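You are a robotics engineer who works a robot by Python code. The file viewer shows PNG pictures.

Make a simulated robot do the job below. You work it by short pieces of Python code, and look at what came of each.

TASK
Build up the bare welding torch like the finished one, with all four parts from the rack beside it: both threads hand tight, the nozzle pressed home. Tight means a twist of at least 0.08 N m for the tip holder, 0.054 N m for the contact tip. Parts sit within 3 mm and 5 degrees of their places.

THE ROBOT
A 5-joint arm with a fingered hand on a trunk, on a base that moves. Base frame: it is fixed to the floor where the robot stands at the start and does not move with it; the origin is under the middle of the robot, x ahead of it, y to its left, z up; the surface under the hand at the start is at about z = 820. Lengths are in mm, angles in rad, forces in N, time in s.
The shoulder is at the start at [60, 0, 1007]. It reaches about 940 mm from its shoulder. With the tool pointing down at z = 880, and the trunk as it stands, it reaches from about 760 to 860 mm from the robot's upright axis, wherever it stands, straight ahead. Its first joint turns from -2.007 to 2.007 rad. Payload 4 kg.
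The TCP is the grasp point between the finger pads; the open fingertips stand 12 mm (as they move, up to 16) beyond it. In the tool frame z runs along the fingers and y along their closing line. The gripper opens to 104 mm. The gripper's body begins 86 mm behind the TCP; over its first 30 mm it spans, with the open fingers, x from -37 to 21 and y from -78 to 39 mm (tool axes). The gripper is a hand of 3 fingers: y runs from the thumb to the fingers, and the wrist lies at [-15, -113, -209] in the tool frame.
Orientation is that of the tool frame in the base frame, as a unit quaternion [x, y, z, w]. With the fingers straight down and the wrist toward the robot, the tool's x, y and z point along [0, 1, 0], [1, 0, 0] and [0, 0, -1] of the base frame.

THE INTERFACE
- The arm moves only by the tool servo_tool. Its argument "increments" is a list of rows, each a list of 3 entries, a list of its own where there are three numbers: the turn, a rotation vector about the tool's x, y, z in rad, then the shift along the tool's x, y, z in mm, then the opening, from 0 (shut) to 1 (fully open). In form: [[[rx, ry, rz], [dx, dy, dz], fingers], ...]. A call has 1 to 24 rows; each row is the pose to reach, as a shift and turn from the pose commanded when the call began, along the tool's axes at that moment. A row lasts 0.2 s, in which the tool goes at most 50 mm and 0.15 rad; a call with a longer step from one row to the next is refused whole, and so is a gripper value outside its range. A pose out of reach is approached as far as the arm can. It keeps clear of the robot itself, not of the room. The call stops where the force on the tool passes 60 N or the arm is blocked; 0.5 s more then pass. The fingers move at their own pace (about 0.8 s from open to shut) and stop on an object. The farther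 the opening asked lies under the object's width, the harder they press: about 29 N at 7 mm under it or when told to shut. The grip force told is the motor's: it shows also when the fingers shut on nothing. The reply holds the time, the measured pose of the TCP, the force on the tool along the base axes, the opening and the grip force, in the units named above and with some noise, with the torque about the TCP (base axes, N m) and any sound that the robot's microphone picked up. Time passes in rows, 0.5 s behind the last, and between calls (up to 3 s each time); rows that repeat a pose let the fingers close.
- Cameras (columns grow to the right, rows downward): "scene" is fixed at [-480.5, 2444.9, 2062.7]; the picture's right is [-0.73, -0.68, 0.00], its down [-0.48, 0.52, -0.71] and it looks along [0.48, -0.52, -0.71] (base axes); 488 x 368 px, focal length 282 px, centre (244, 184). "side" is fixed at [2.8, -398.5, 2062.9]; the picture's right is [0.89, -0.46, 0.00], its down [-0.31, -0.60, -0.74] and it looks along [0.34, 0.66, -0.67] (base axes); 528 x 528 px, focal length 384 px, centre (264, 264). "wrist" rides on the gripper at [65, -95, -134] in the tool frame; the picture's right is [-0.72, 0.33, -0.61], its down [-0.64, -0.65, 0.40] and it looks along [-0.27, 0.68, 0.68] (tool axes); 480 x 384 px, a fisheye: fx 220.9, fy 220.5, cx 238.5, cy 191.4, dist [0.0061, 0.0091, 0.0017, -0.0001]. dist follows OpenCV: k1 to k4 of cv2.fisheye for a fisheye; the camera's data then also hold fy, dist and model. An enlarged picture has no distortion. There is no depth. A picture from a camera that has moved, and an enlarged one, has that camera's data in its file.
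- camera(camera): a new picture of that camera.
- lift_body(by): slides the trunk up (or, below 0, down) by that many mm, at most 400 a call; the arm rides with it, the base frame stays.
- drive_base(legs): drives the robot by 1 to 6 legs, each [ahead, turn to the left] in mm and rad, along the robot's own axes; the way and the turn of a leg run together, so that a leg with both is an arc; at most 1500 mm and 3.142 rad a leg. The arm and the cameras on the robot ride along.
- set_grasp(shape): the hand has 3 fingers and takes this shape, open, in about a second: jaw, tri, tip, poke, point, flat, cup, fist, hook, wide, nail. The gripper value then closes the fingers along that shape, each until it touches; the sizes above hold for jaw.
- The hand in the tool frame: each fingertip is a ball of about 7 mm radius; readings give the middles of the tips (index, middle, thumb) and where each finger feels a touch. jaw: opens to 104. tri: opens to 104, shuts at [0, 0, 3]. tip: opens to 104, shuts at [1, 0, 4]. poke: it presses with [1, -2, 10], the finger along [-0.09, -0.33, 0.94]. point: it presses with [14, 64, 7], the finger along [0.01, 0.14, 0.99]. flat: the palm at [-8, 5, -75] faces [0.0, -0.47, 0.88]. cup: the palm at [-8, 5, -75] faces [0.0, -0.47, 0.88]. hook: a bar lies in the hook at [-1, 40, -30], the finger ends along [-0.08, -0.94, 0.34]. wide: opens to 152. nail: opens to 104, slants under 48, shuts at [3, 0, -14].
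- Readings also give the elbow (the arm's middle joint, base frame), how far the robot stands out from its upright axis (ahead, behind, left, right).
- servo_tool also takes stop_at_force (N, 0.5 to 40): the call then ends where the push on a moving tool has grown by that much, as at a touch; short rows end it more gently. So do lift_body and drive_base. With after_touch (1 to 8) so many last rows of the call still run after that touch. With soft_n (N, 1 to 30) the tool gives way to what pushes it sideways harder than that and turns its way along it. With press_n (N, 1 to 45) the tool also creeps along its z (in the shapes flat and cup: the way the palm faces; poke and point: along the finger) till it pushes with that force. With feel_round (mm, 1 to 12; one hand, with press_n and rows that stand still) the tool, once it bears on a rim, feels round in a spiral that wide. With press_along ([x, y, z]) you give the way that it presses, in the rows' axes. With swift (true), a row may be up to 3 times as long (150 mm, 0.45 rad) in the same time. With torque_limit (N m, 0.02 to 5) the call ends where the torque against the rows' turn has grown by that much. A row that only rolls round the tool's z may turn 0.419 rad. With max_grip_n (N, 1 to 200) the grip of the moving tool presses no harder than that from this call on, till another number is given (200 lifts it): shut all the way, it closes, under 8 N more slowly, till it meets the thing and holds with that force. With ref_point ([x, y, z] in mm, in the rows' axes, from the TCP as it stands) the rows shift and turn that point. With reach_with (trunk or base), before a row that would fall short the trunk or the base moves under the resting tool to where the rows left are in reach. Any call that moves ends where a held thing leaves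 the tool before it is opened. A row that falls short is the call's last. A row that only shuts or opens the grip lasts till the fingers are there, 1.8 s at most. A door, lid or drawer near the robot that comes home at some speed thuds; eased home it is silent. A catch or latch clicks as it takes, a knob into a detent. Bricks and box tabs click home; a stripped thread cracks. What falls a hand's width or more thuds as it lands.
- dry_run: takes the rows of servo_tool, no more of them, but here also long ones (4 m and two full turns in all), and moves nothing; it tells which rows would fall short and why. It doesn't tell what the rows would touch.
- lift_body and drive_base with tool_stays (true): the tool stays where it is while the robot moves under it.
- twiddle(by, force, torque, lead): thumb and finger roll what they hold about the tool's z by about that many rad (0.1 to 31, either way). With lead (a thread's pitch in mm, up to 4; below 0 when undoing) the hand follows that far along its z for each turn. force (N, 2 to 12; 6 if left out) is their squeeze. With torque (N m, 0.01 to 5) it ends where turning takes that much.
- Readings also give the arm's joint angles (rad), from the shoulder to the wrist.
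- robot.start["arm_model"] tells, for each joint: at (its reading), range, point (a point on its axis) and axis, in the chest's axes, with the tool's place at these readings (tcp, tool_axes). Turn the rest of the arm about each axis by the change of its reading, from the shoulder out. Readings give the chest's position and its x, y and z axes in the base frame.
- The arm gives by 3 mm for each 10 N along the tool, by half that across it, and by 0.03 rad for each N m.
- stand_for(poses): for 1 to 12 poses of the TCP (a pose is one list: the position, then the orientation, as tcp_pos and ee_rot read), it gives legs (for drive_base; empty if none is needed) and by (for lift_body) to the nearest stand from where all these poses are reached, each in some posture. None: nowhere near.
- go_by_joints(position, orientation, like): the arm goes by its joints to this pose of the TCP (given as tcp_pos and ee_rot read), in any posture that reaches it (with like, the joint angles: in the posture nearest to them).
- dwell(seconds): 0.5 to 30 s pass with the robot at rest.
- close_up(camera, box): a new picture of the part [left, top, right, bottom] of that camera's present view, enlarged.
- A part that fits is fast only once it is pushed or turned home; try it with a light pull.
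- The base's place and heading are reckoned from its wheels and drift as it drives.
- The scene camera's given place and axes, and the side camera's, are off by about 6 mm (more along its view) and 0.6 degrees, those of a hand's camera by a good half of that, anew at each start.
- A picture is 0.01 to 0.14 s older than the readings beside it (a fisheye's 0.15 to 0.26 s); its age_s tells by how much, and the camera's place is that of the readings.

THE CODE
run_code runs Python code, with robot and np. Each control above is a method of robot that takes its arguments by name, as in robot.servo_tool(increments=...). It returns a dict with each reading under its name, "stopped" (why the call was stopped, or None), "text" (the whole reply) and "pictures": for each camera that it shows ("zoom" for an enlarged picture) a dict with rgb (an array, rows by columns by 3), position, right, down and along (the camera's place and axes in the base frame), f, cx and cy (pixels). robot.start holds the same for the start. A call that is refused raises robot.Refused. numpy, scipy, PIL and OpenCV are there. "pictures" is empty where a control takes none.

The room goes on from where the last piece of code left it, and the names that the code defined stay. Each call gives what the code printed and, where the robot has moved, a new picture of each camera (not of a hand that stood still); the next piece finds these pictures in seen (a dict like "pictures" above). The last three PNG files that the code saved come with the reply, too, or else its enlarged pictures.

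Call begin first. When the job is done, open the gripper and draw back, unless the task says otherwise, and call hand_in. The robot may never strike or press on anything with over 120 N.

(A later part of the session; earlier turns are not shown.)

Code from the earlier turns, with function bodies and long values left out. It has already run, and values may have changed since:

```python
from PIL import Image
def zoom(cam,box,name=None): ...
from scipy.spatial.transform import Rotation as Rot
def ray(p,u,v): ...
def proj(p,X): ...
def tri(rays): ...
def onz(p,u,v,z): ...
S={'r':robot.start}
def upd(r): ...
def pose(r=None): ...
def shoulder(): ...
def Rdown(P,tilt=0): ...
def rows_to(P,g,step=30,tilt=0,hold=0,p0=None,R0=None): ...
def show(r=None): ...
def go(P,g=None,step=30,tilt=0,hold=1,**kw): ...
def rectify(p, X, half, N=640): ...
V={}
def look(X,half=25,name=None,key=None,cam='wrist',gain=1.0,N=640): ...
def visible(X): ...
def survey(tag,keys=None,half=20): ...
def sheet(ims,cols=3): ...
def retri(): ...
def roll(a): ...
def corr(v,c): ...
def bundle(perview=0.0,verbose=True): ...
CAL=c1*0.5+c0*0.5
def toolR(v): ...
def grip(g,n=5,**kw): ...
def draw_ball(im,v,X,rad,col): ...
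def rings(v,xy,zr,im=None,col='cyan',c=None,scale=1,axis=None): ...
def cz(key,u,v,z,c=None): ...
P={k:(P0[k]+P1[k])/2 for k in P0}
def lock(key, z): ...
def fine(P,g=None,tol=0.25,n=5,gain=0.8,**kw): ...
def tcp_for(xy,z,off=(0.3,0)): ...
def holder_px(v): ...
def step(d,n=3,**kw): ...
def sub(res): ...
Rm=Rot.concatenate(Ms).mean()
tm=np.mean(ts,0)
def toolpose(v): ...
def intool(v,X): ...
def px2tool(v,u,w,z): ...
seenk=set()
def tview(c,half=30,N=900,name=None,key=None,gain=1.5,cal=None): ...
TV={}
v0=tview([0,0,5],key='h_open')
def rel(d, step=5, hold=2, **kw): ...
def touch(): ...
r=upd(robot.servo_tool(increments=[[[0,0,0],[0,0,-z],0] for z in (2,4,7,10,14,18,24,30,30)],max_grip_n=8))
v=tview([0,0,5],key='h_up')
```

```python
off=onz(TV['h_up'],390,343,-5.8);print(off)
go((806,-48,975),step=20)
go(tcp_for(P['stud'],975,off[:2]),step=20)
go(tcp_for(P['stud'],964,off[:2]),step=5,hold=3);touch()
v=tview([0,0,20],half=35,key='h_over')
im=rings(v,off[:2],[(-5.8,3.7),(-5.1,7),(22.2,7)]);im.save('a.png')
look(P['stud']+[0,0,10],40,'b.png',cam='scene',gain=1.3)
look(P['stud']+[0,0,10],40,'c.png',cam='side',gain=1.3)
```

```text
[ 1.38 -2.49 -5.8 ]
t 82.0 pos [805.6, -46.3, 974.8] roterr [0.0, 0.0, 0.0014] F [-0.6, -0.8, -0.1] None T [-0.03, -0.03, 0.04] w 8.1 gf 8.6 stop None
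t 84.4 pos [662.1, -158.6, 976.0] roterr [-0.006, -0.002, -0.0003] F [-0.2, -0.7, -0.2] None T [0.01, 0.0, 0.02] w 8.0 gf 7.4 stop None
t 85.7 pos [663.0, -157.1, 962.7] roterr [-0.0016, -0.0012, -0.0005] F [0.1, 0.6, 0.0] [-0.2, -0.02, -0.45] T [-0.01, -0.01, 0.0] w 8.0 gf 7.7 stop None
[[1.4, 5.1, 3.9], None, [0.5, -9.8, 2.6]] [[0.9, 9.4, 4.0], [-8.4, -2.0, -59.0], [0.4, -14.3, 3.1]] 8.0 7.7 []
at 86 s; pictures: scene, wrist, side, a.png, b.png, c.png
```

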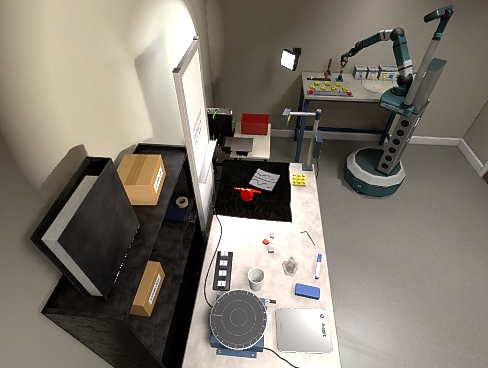

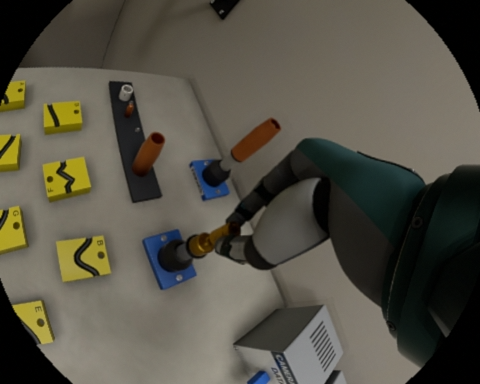

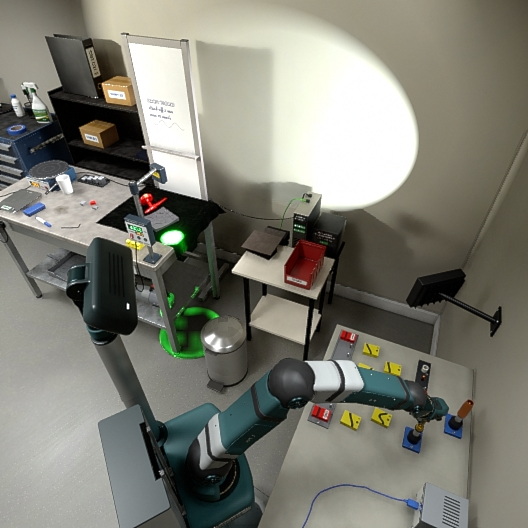

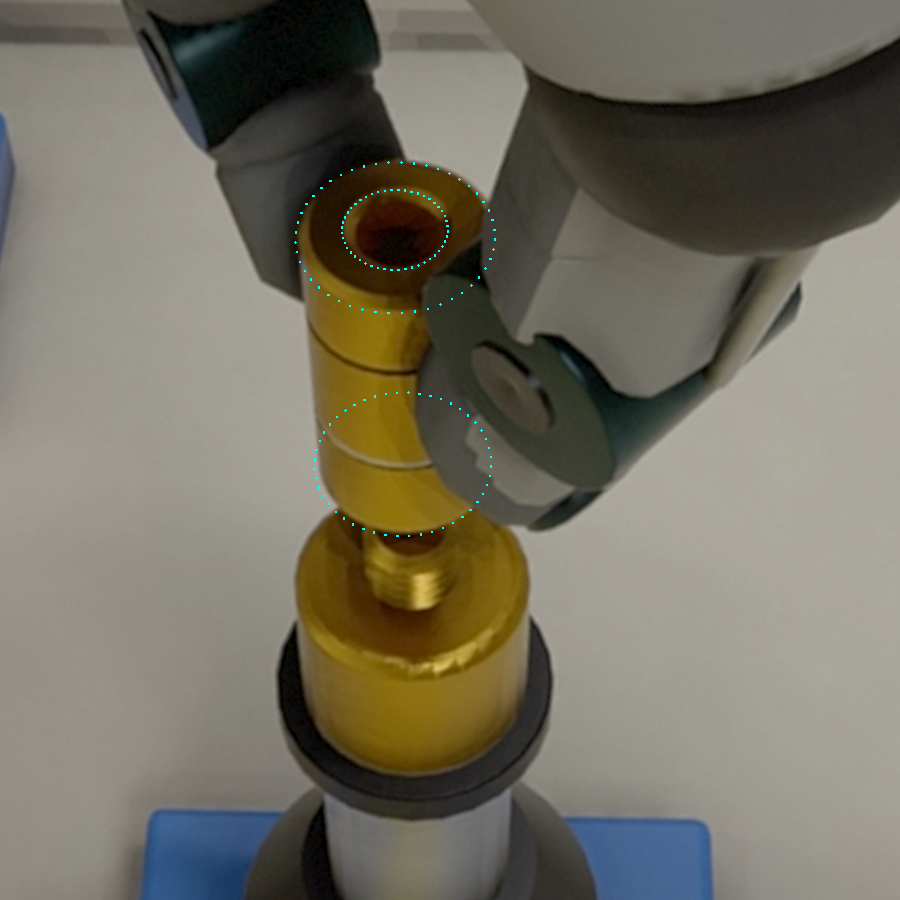

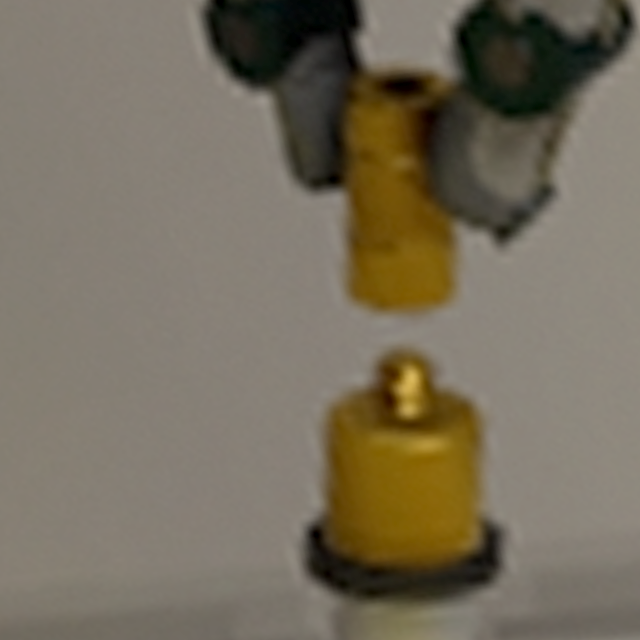

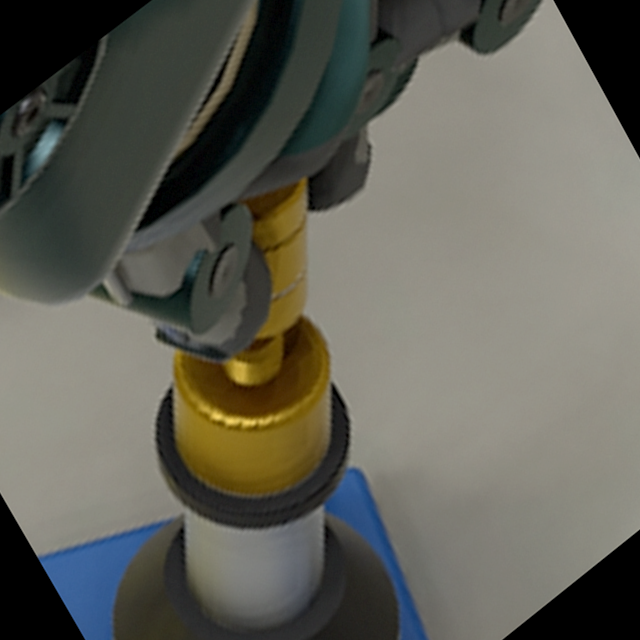

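```python
def down(mm,stepmm=1.0,hold=0,**kw):
    n=int(np.ceil(abs(mm)/stepmm));rows=[[[0,0,0],[0,0,mm*i/n],S['g']] for i in range(1,n+1)]
    r=upd(robot.servo_tool(increments=rows+[rows[-1]]*hold,**kw));show();touch();return r
def three(zc=20,X=None,half=30,key=None,zr=None,xy=None,hs=35):
    X=P['stud']+[0,0,10] if X is None else X
    v=tview([0,0,zc],half=half,key=key)
    im=Image.fromarray(v['rgb']) if zr is None else rings(v,xy,zr)
    im.save('a.png')
    a=look(X,hs,cam='scene',gain=1.3,key=(key or 'x')+'_scene');b=look(X,hs,cam='side',gain=1.3,key=(key or 'x')+'_side')
    sheet([Image.fromarray(a['rgb']),Image.fromarray(b['rgb'])]).save('b.png')
down(6,2,hold=1,stop_at_force=2)
down(8,0.7,stop_at_force=2)
r=upd(robot.dwell(seconds=1));show();touch()
three(key='h_touch')
```

```text
t 86.7 pos [662.3, -157.8, 955.4] roterr [-0.0016, -0.0012, -0.002] F [-0.2, 0.5, -0.4] None T [-0.03, 0.01, 0.0] w 7.1 gf 8.3 stop None
[[2.0, 4.9, 4.1], None, [0.8, -8.2, 3.1]] [[0.8, 9.4, 4.6], [-8.4, -2.0, -59.0], [0.4, -14.3, 3.1]] 7.1 8.3 []
t 88.4 pos [662.2, -157.9, 952.0] roterr [-0.0004, -0.0028, -0.002] F [-0.4, -1.5, 0.4] None T [-0.04, -0.03, 0.01] w 6.7 gf 7.8 stop stopped in row 6: the force on the tool changed by as much as was asked; the commanded pose now lies on the row's line, as far along as the tool got
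[[2.0, 3.6, 4.1], None, [1.2, -9.7, 3.4]] [[2.1, 8.8, 3.6], [-8.4, -2.0, -59.0], [-1.2, -14.2, 2.6]] 6.7 7.8 []
t 89.4 pos [662.3, -157.6, 952.3] roterr [0.0, 0.0, -0.0028] F [-1.8, -1.5, -1.8] [-2.02, -1.24, -1.2] T [0.01, -0.01, 0.02] w 7.1 gf 8.1 stop None
[[1.6, 4.0, 3.9], None, [0.9, -10.7, 3.4]] [[0.9, 9.1, 4.0], [-8.4, -2.0, -59.0], [-1.2, -14.2, 2.6]] 7.1 8.1 []
at 89 s; pictures: scene, wrist, side, a.png, b.png
```

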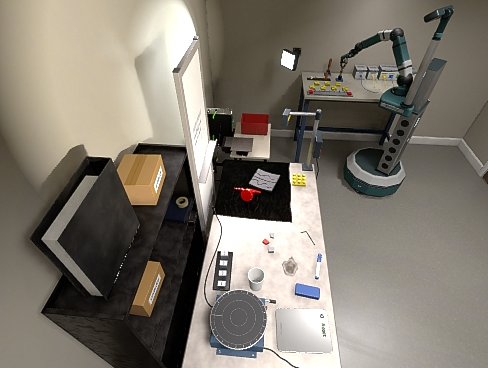

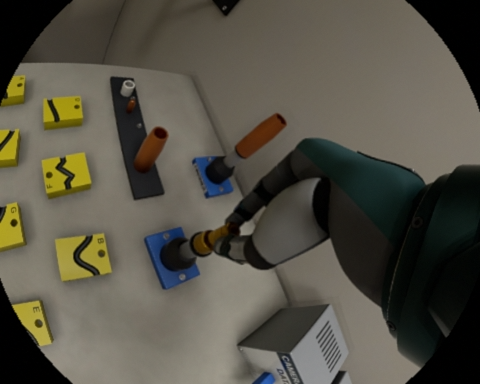

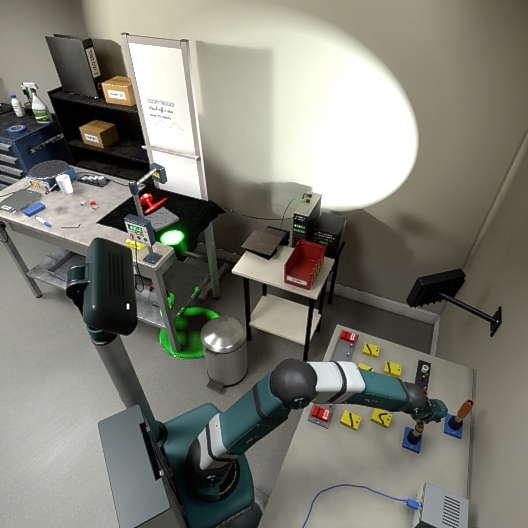

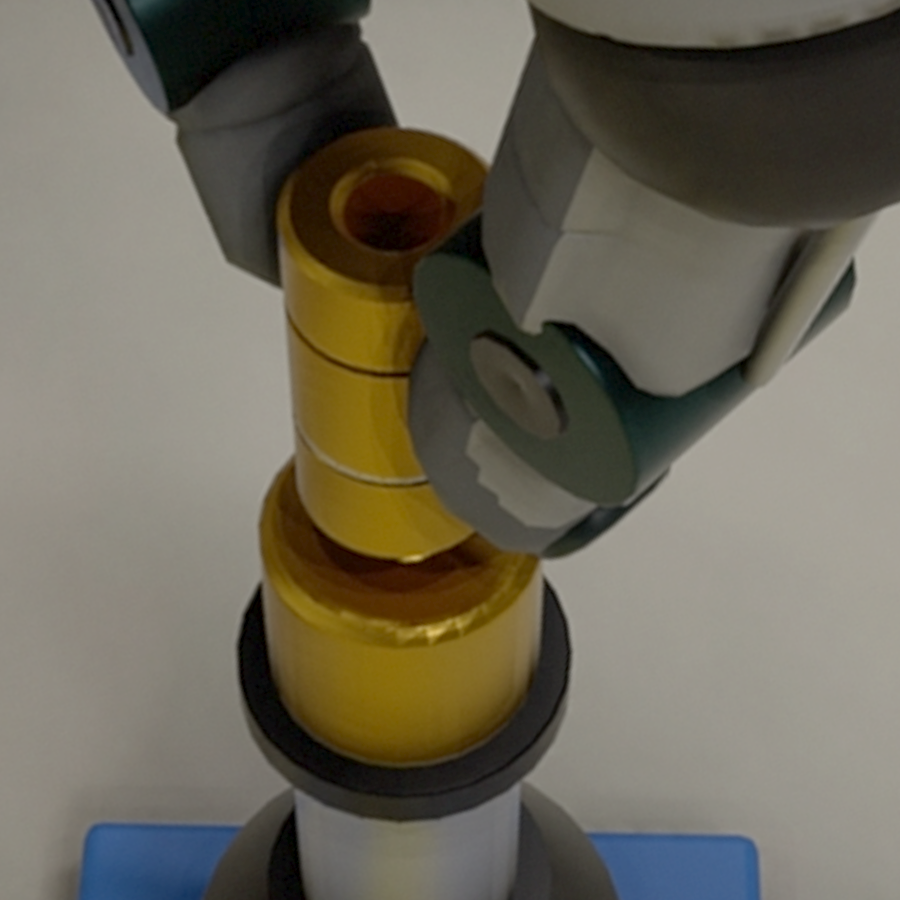

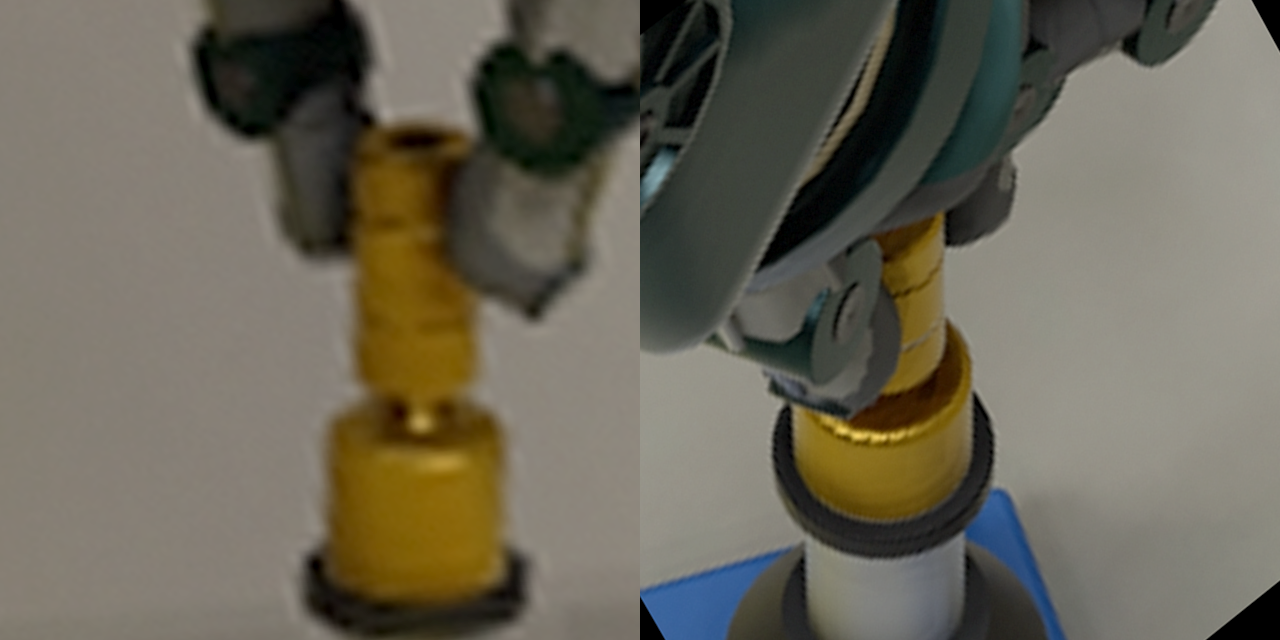

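```python
r=upd(robot.servo_tool(increments=[[[0,0,0],[0,0,0],0]]*4,press_n=2));show();touch()
r=upd(robot.twiddle(by=4,force=6,torque=0.05,lead=1.25));print(r['text'])
three(key='h_tw1')
```

```text
t 90.3 pos [662.5, -157.4, 951.7] roterr [-0.0016, -0.0012, -0.0023] F [-3.5, -3.1, 1.7] [-3.31, -2.83, 1.72] T [-0.02, 0.03, 0.0] w 6.6 gf 8.1 stop None
[[2.1, 3.8, 3.8], None, [1.1, -10.0, 3.6]] [[0.9, 9.1, 4.0], [-8.4, -2.0, -59.0], [-1.2, -14.2, 2.6]] 6.6 8.1 []
clock: 105.0
tcp_pos: [664.6, -157.1, 951.8]
ee_rot: [0.798, 0.603, 0.0, 0.0]
contact_force: [0.9, 0.7, 0.7]
wrist_torque: [0.0, 0.0, 0.01]
width: 10.9
gripper_force: 0.1
shape: tip
fingertips: [[7.5, 12.4, 5.1], [-8.5, -2.6, -51.1], [-6.2, -18.5, 2.7]]
joint angles: [0.279, 0.527, 0.0, 1.681, 0.0, 0.288, 0.0]
elbow: [256.4, -54.6, 1339.5]
trunk travel left (down, up): [-580.0, 410.0]
robot x, y, heading: [-0.1, 1.0, -0.002]
stands out: [705.0, 286.0, 326.0, 326.0]
chest position: [-0.2, -0.3, 1066.6]
chest axes: [[1.0, 0.0001, -0.0001], [-0.0001, 1.0, 0.0], [0.0001, 0.0, 1.0]]
fingers rolled: 4.032
strokes: 7
at 105 s; pictures: scene, wrist, side, a.png, b.png
```

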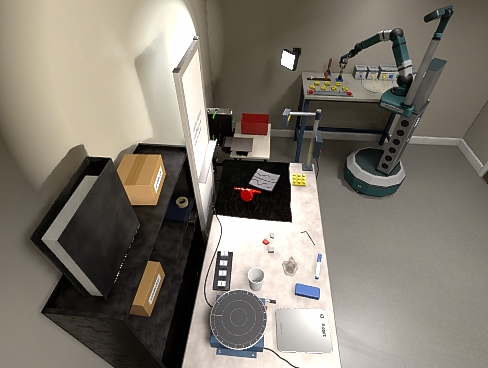

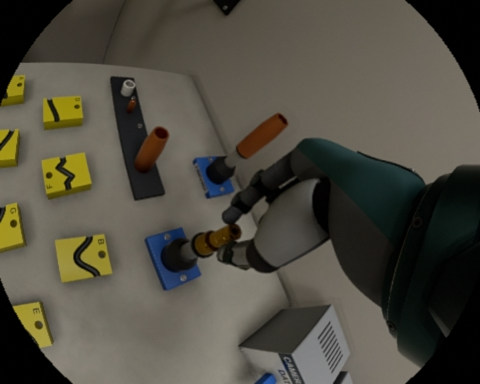

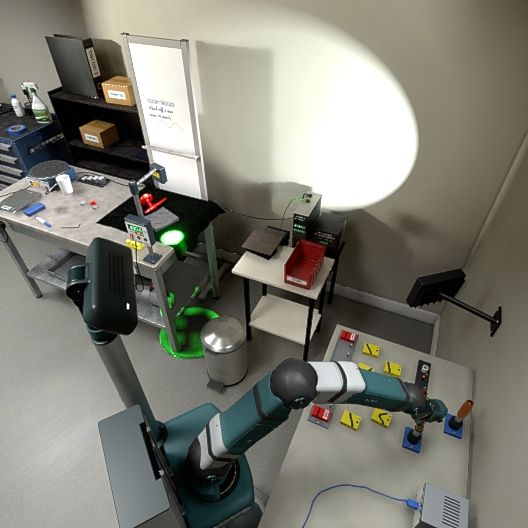

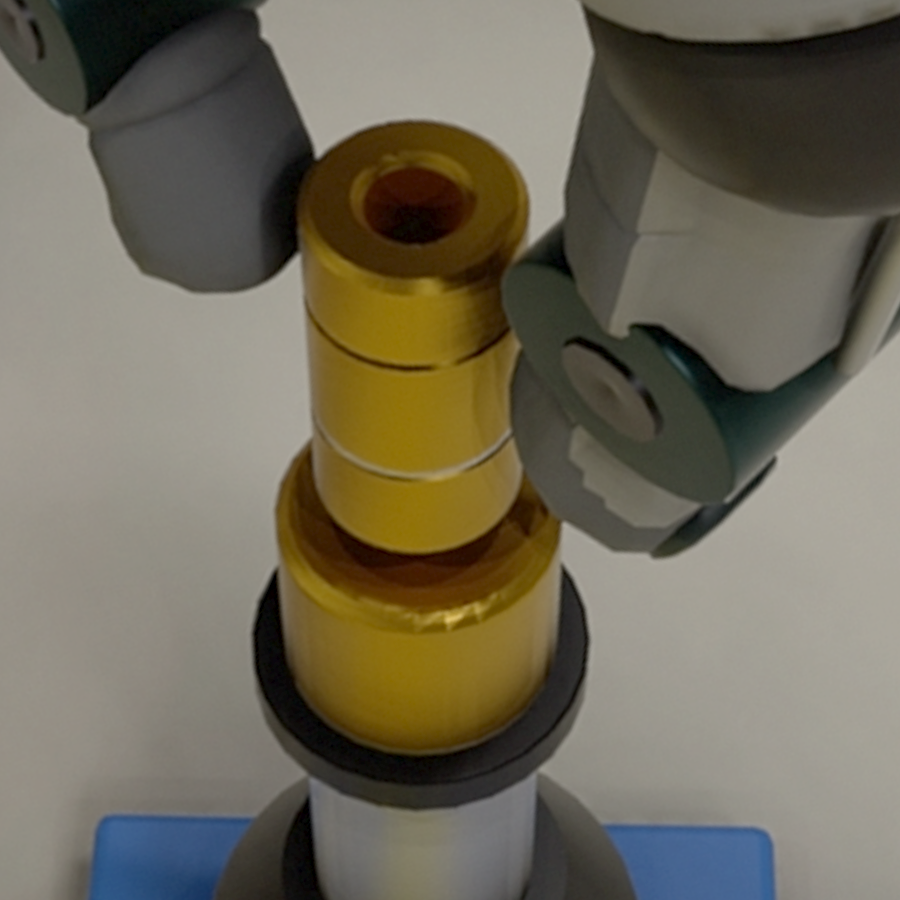

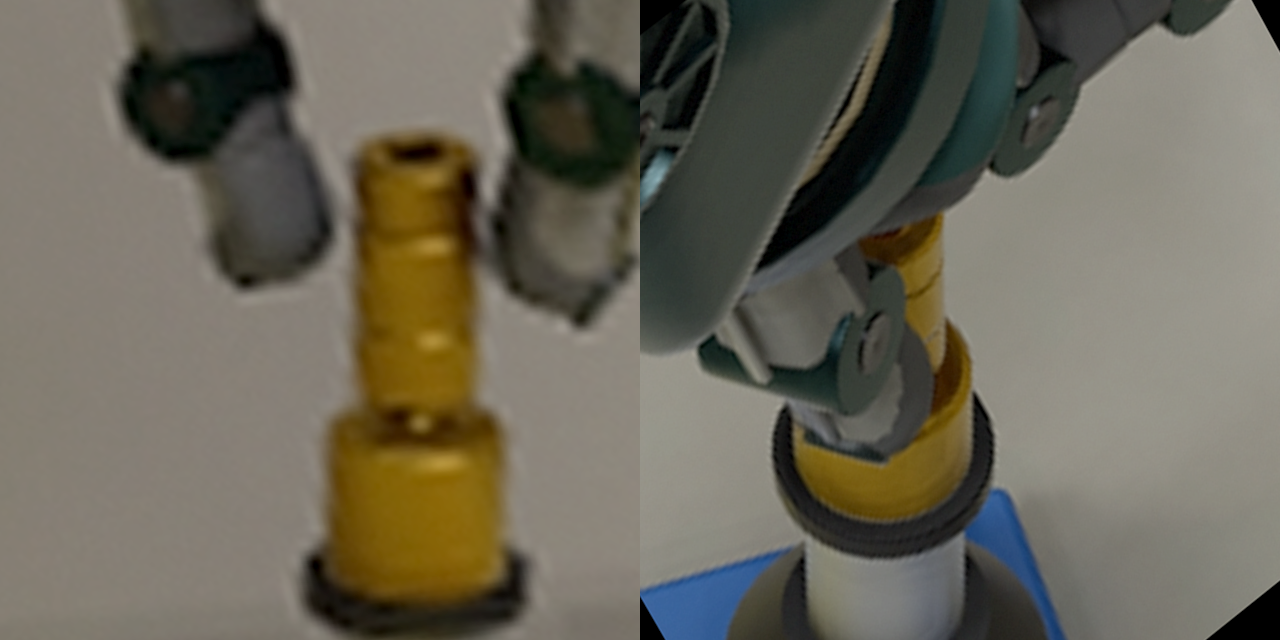

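```python
print(onz(TV['h_tw1'],413,197,-5.3), intool(V['h_tw1_side'] if 0 else look(P['stud'],20),P['stud']))
S['g']=0.22
r=upd(robot.servo_tool(increments=[[[0,0,0],[0,0,0],0.22]]*3+[[[0,0,0],[0,-2.5,0],0.22]]*3));show();touch()
v=tview([0,0,20],key='h_c');v0=v
Image.fromarray(v['rgb']).save('c.png')
r=upd(robot.twiddle(by=12,force=6,torque=0.05,lead=1.25));print(r['text'])
three(key='h_tw2')
```

```text
[-0.01 -3.33 -5.3 ] [-0.68 -2.68 19.18]
t 106.7 pos [661.8, -156.8, 950.8] roterr [0.0, 0.0, -0.0022] F [-0.6, -1.1, -0.4] [-0.24, -0.29, 0.21] T [0.0, 0.01, 0.05] w 24.4 gf 0.0 stop None
None [[1.1, 17.3, 4.6], [-8.6, -4.9, -46.4], [-0.1, -20.4, 2.3]] 24.4 0.0 []
clock: 141.2
tcp_pos: [661.9, -156.7, 948.1]
ee_rot: [0.798, 0.603, 0.0, 0.0]
contact_force: [-0.1, 0.1, -0.6]
mean force: [-0.35, 0.05, 0.09]
wrist_torque: [-0.02, -0.02, -0.05]
width: 15.1
gripper_force: 0.1
shape: tip
fingertips: [[3.9, 14.9, 4.4], [-9.5, -3.2, -49.9], [-4.1, -17.0, 3.2]]
joint angles: [0.279, 0.525, 0.0, 1.691, 0.0, 0.278, 0.0]
elbow: [256.8, -52.2, 1341.4]
trunk travel left (down, up): [-580.0, 410.0]
robot x, y, heading: [-0.1, 1.0, -0.002]
stands out: [706.0, 286.0, 326.0, 326.0]
chest position: [-0.3, -0.3, 1066.6]
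chest axes: [[1.0, 0.0001, 0.0], [-0.0001, 1.0, 0.0], [0.0, 0.0, 1.0]]
fingers rolled: 11.99
strokes: 16
at 141 s; pictures: scene, wrist, side, c.png, a.png, b.png
```

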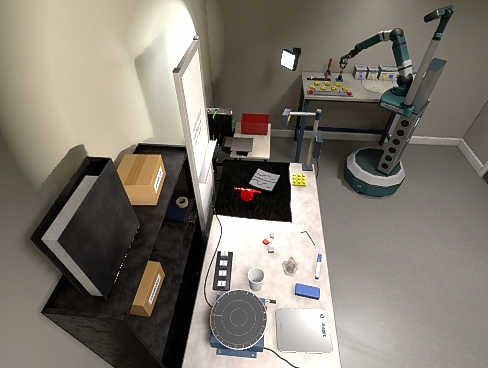

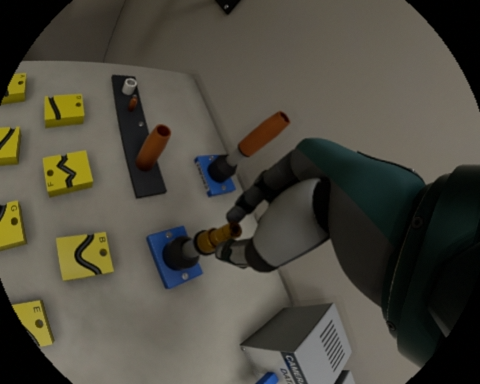

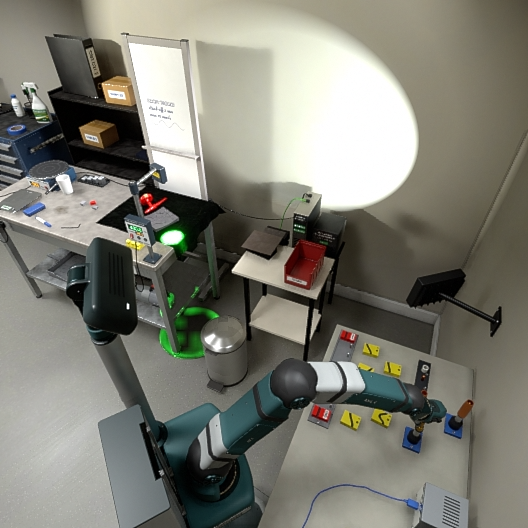

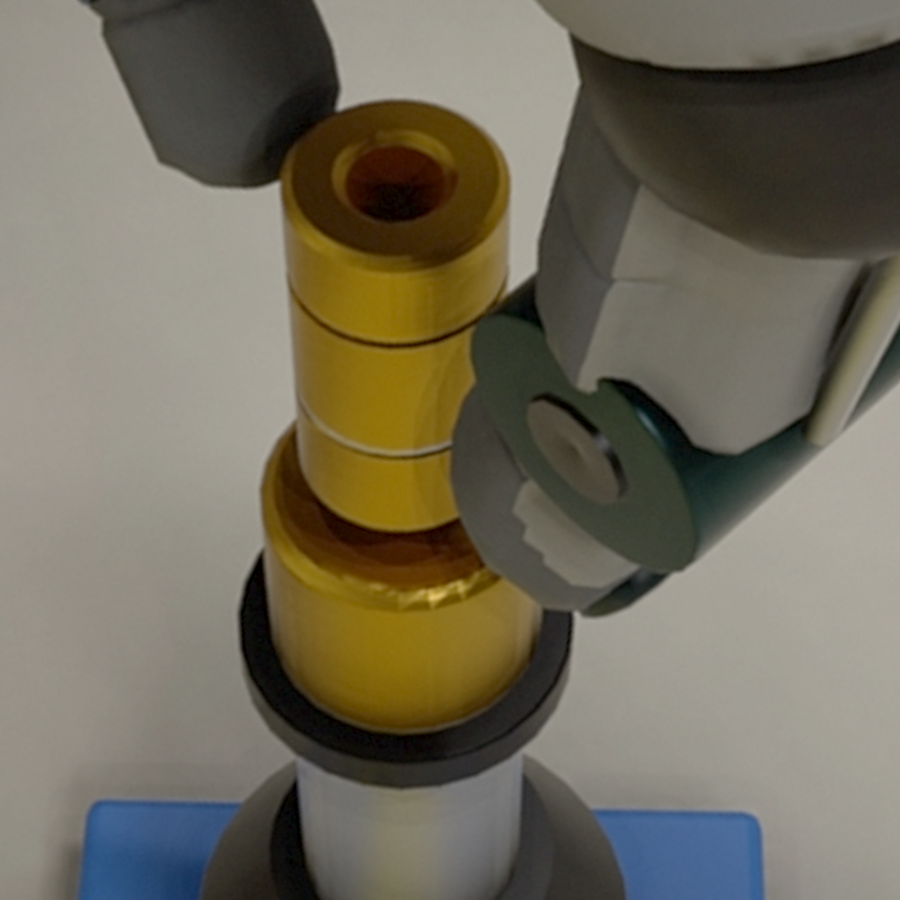

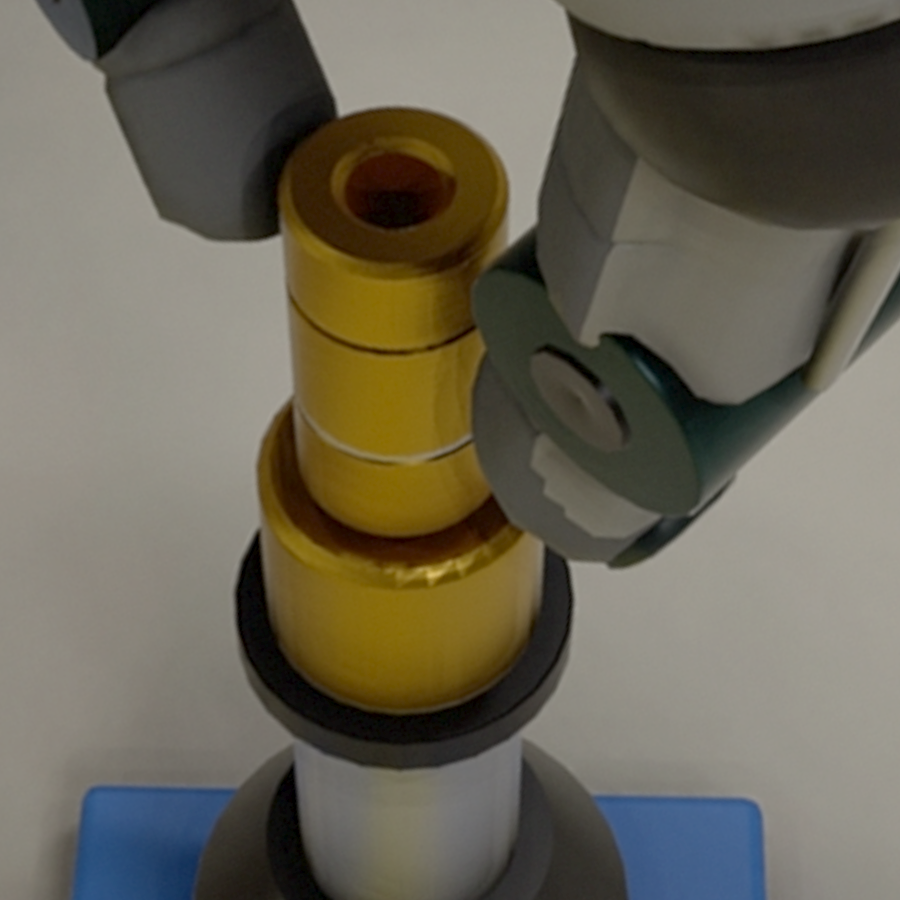

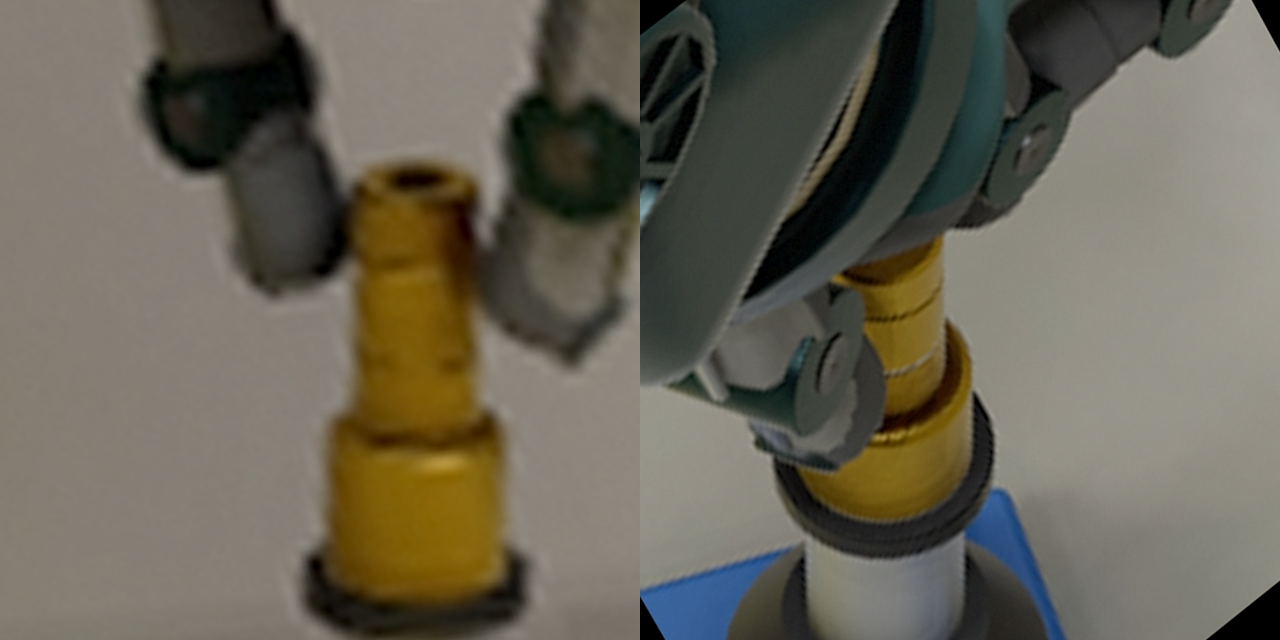

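```python
r=upd(robot.twiddle(by=12,force=9,torque=0.11,lead=1.25));print(r['text'])
three(key='h_tw3')
```

```text
clock: 158.0
tcp_pos: [661.1, -157.1, 947.1]
ee_rot: [0.798, 0.602, 0.0, 0.0]
contact_force: [-2.0, -0.7, -0.4]
mean force: [-1.5, -0.67, -0.02]
wrist_torque: [0.02, 0.02, 0.0]
width: 10.7
gripper_force: 9.4
shape: tip
fingertips: [[0.8, 11.0, 2.5], [-7.3, -3.0, -58.1], [0.4, -11.9, 3.1]]
touch: [[0.6, 6.8, 3.3], -, [1.5, -7.6, 2.7]]
joint angles: [0.279, 0.524, 0.0, 1.696, 0.0, 0.276, 0.0]
elbow: [251.7, -51.9, 1341.1]
trunk travel left (down, up): [-580.0, 410.0]
robot x, y, heading: [-0.1, 1.0, -0.002]
stands out: [703.0, 286.0, 326.0, 326.0]
chest position: [-0.3, -0.3, 1066.6]
chest axes: [[1.0, 0.0, 0.0001], [0.0, 1.0, 0.0], [-0.0001, 0.0, 1.0]]
fingers rolled: 2.531
strokes: 4
stopped: the wrist has no room to roll
at 158 s; pictures: scene, wrist, side, a.png, b.png
```

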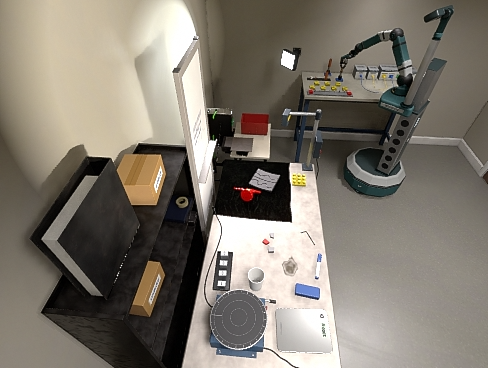

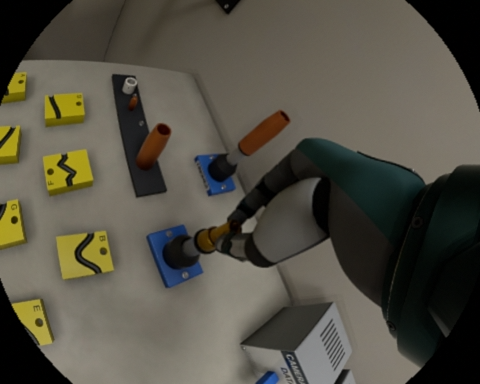

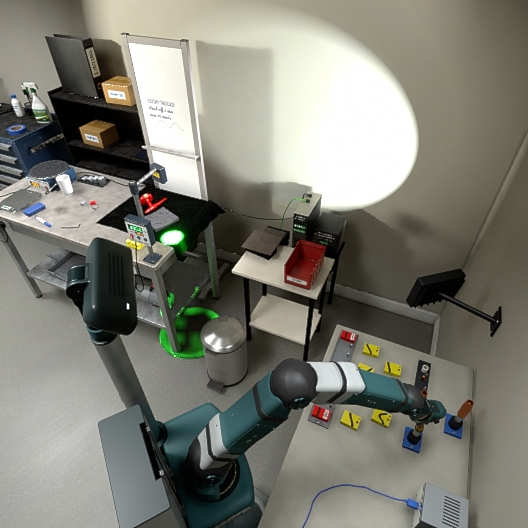

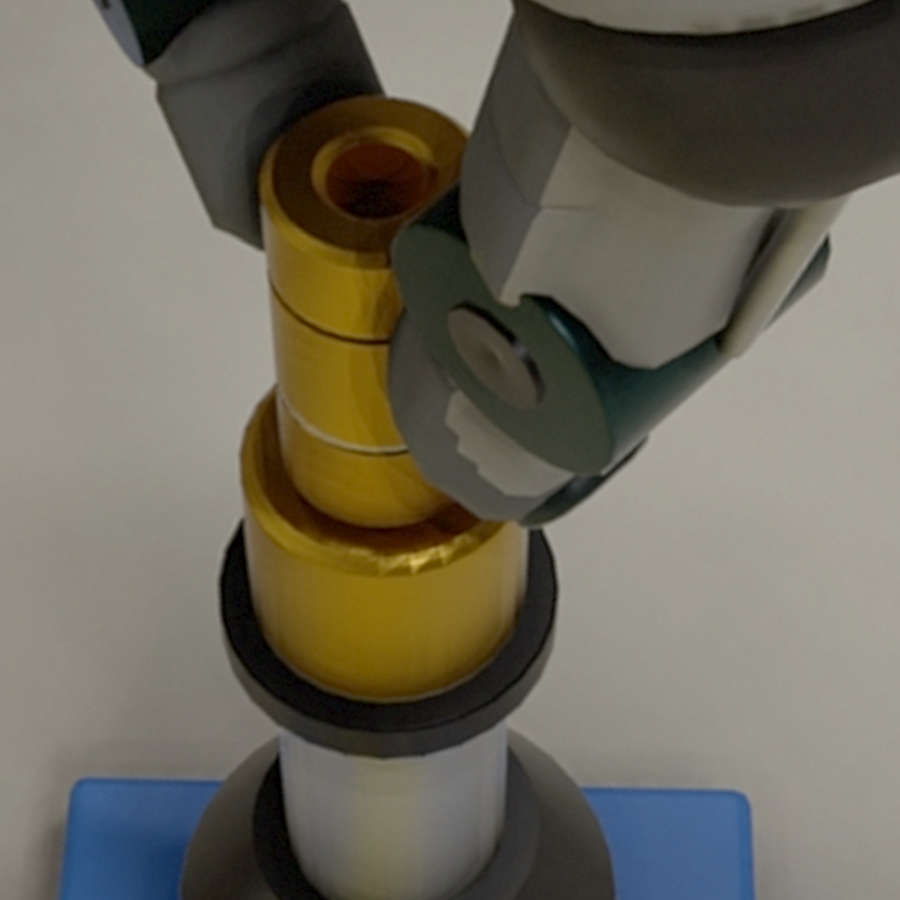

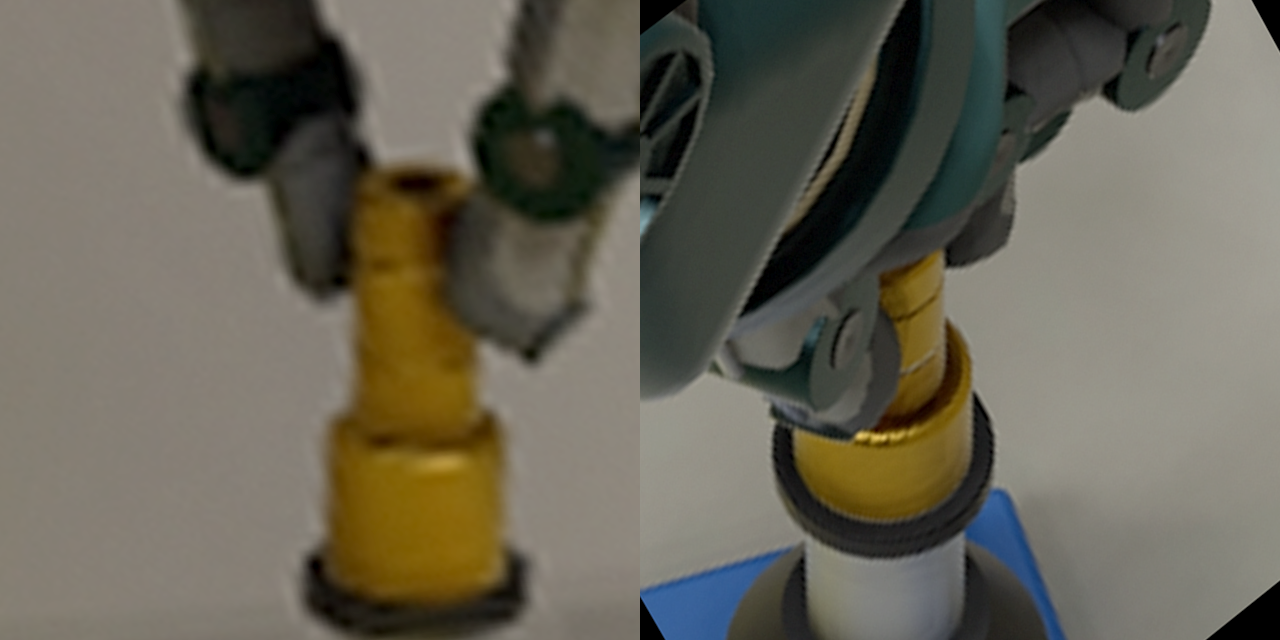

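```python
r=upd(robot.twiddle(by=3,force=12,torque=0.09,lead=1.25));print(r['text'])
three(key='h_tw4')
```

```text
clock: 168.7
tcp_pos: [662.4, -155.3, 947.2]
ee_rot: [0.798, 0.603, 0.0, 0.0]
contact_force: [0.0, 0.3, 0.2]
mean force: [0.5, -0.27, 0.11]
wrist_torque: [0.02, 0.0, 0.02]
width: 6.1
gripper_force: 8.7
shape: tip
fingertips: [[1.3, 9.8, 5.1], [-8.9, -2.8, -57.9], [0.5, -14.4, 2.7]]
touch: [[2.0, 5.0, 4.3], -, [1.0, -8.2, 2.8]]
joint angles: [0.278, 0.527, 0.0, 1.693, 0.0, 0.276, 0.002]
elbow: [254.2, -55.8, 1340.8]
trunk travel left (down, up): [-580.0, 410.0]
robot x, y, heading: [-0.1, 1.0, -0.002]
stands out: [705.0, 286.0, 326.0, 326.0]
chest position: [-0.2, -0.3, 1066.6]
chest axes: [[1.0, 0.0, -0.0001], [0.0, 1.0, 0.0], [0.0001, 0.0, 1.0]]
fingers rolled: 1.082
strokes: 2
stopped: the wrist has no room to roll
at 169 s; pictures: scene, wrist, side, a.png, b.png
```

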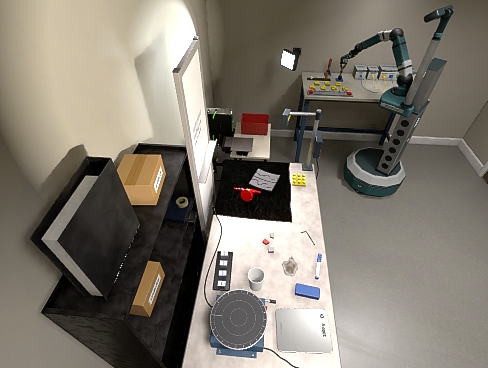

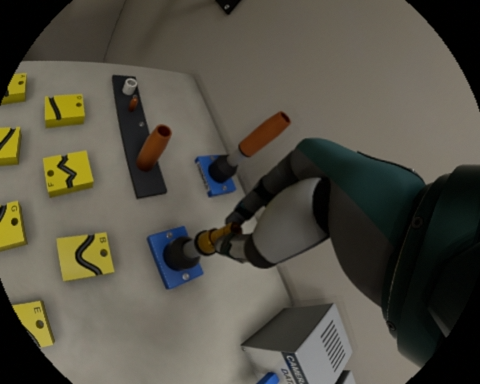

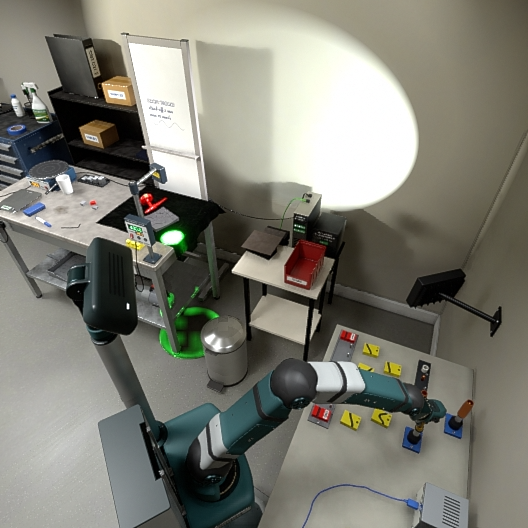

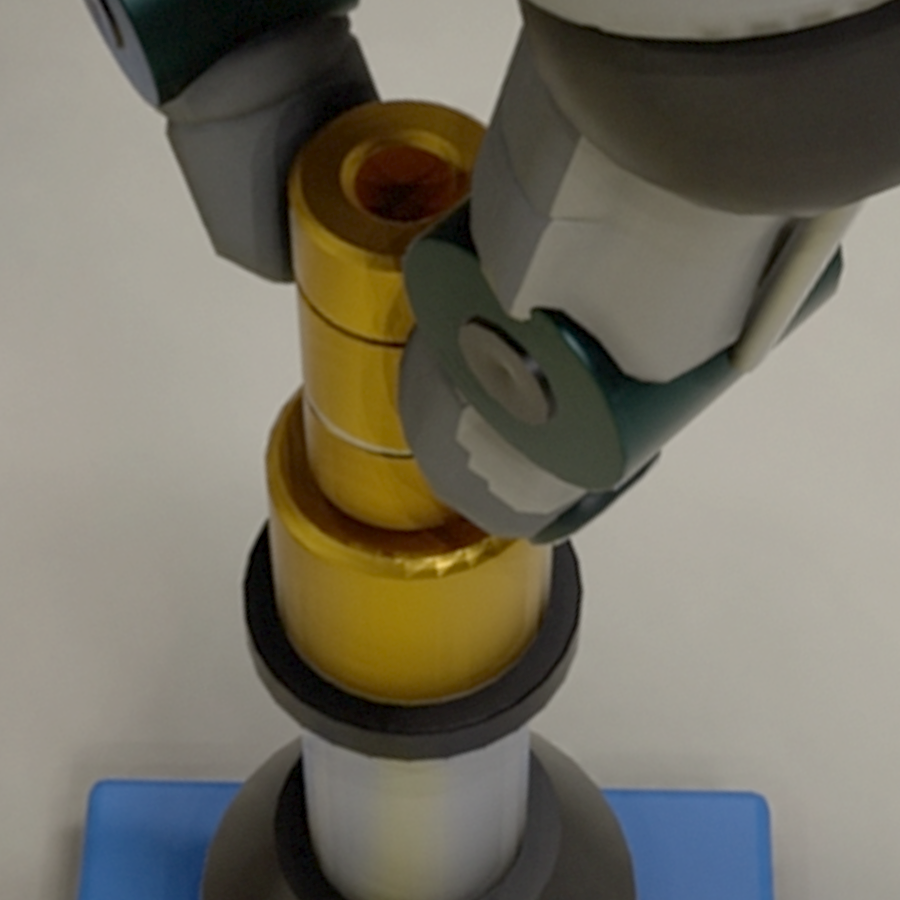

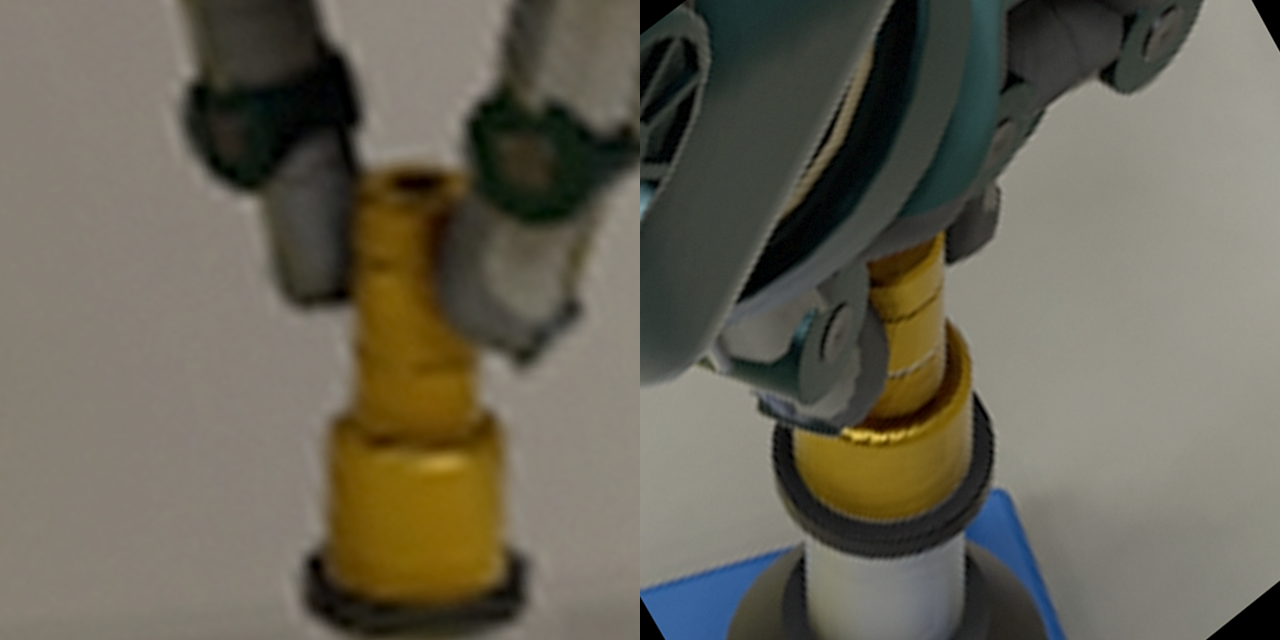

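```python
grip(0.22,n=4,max_grip_n=200)
r=upd(robot.twiddle(by=3,force=12,torque=0.09,lead=1.25));print(r['text'])
three(key='h_tw5')
```

```text
t 170.5 pos [662.3, -155.1, 947.1] roterr [0.0, 0.0, 0.0007] F [-0.2, 0.3, 0.1] [0.25, -0.02, 0.42] T [0.04, -0.01, -0.02] w 23.2 gf 0.0 stop None
[[-0.6, 18.3, 4.7], [-8.5, -5.2, -47.6], [0.1, -20.2, 2.8]] []
clock: 183.4
tcp_pos: [661.9, -155.4, 947.2]
ee_rot: [0.798, 0.603, 0.0, 0.0]
contact_force: [0.3, -0.5, -0.7]
mean force: [-0.36, 0.34, -0.01]
wrist_torque: [-0.01, -0.01, -0.01]
width: 11.4
gripper_force: 12.2
shape: tip
fingertips: [[0.5, 9.7, 2.8], [-7.8, -2.8, -58.6], [-0.1, -13.6, 3.4]]
touch: [[1.3, 6.2, 2.6], -, [-0.3, -7.6, 3.5]]
joint angles: [0.278, 0.525, 0.0, 1.693, 0.0, 0.276, 0.0]
elbow: [254.2, -55.8, 1340.0]
trunk travel left (down, up): [-580.0, 410.0]
robot x, y, heading: [-0.1, 1.0, -0.002]
stands out: [704.0, 286.0, 326.0, 326.0]
chest position: [-0.2, -0.2, 1066.6]
chest axes: [[1.0, 0.0, -0.0001], [0.0, 1.0, -0.0001], [0.0001, 0.0001, 1.0]]
fingers rolled: 0.75
strokes: 2
stopped: the wrist has no room to roll
at 183 s; pictures: scene, wrist, side, a.png, b.png
```

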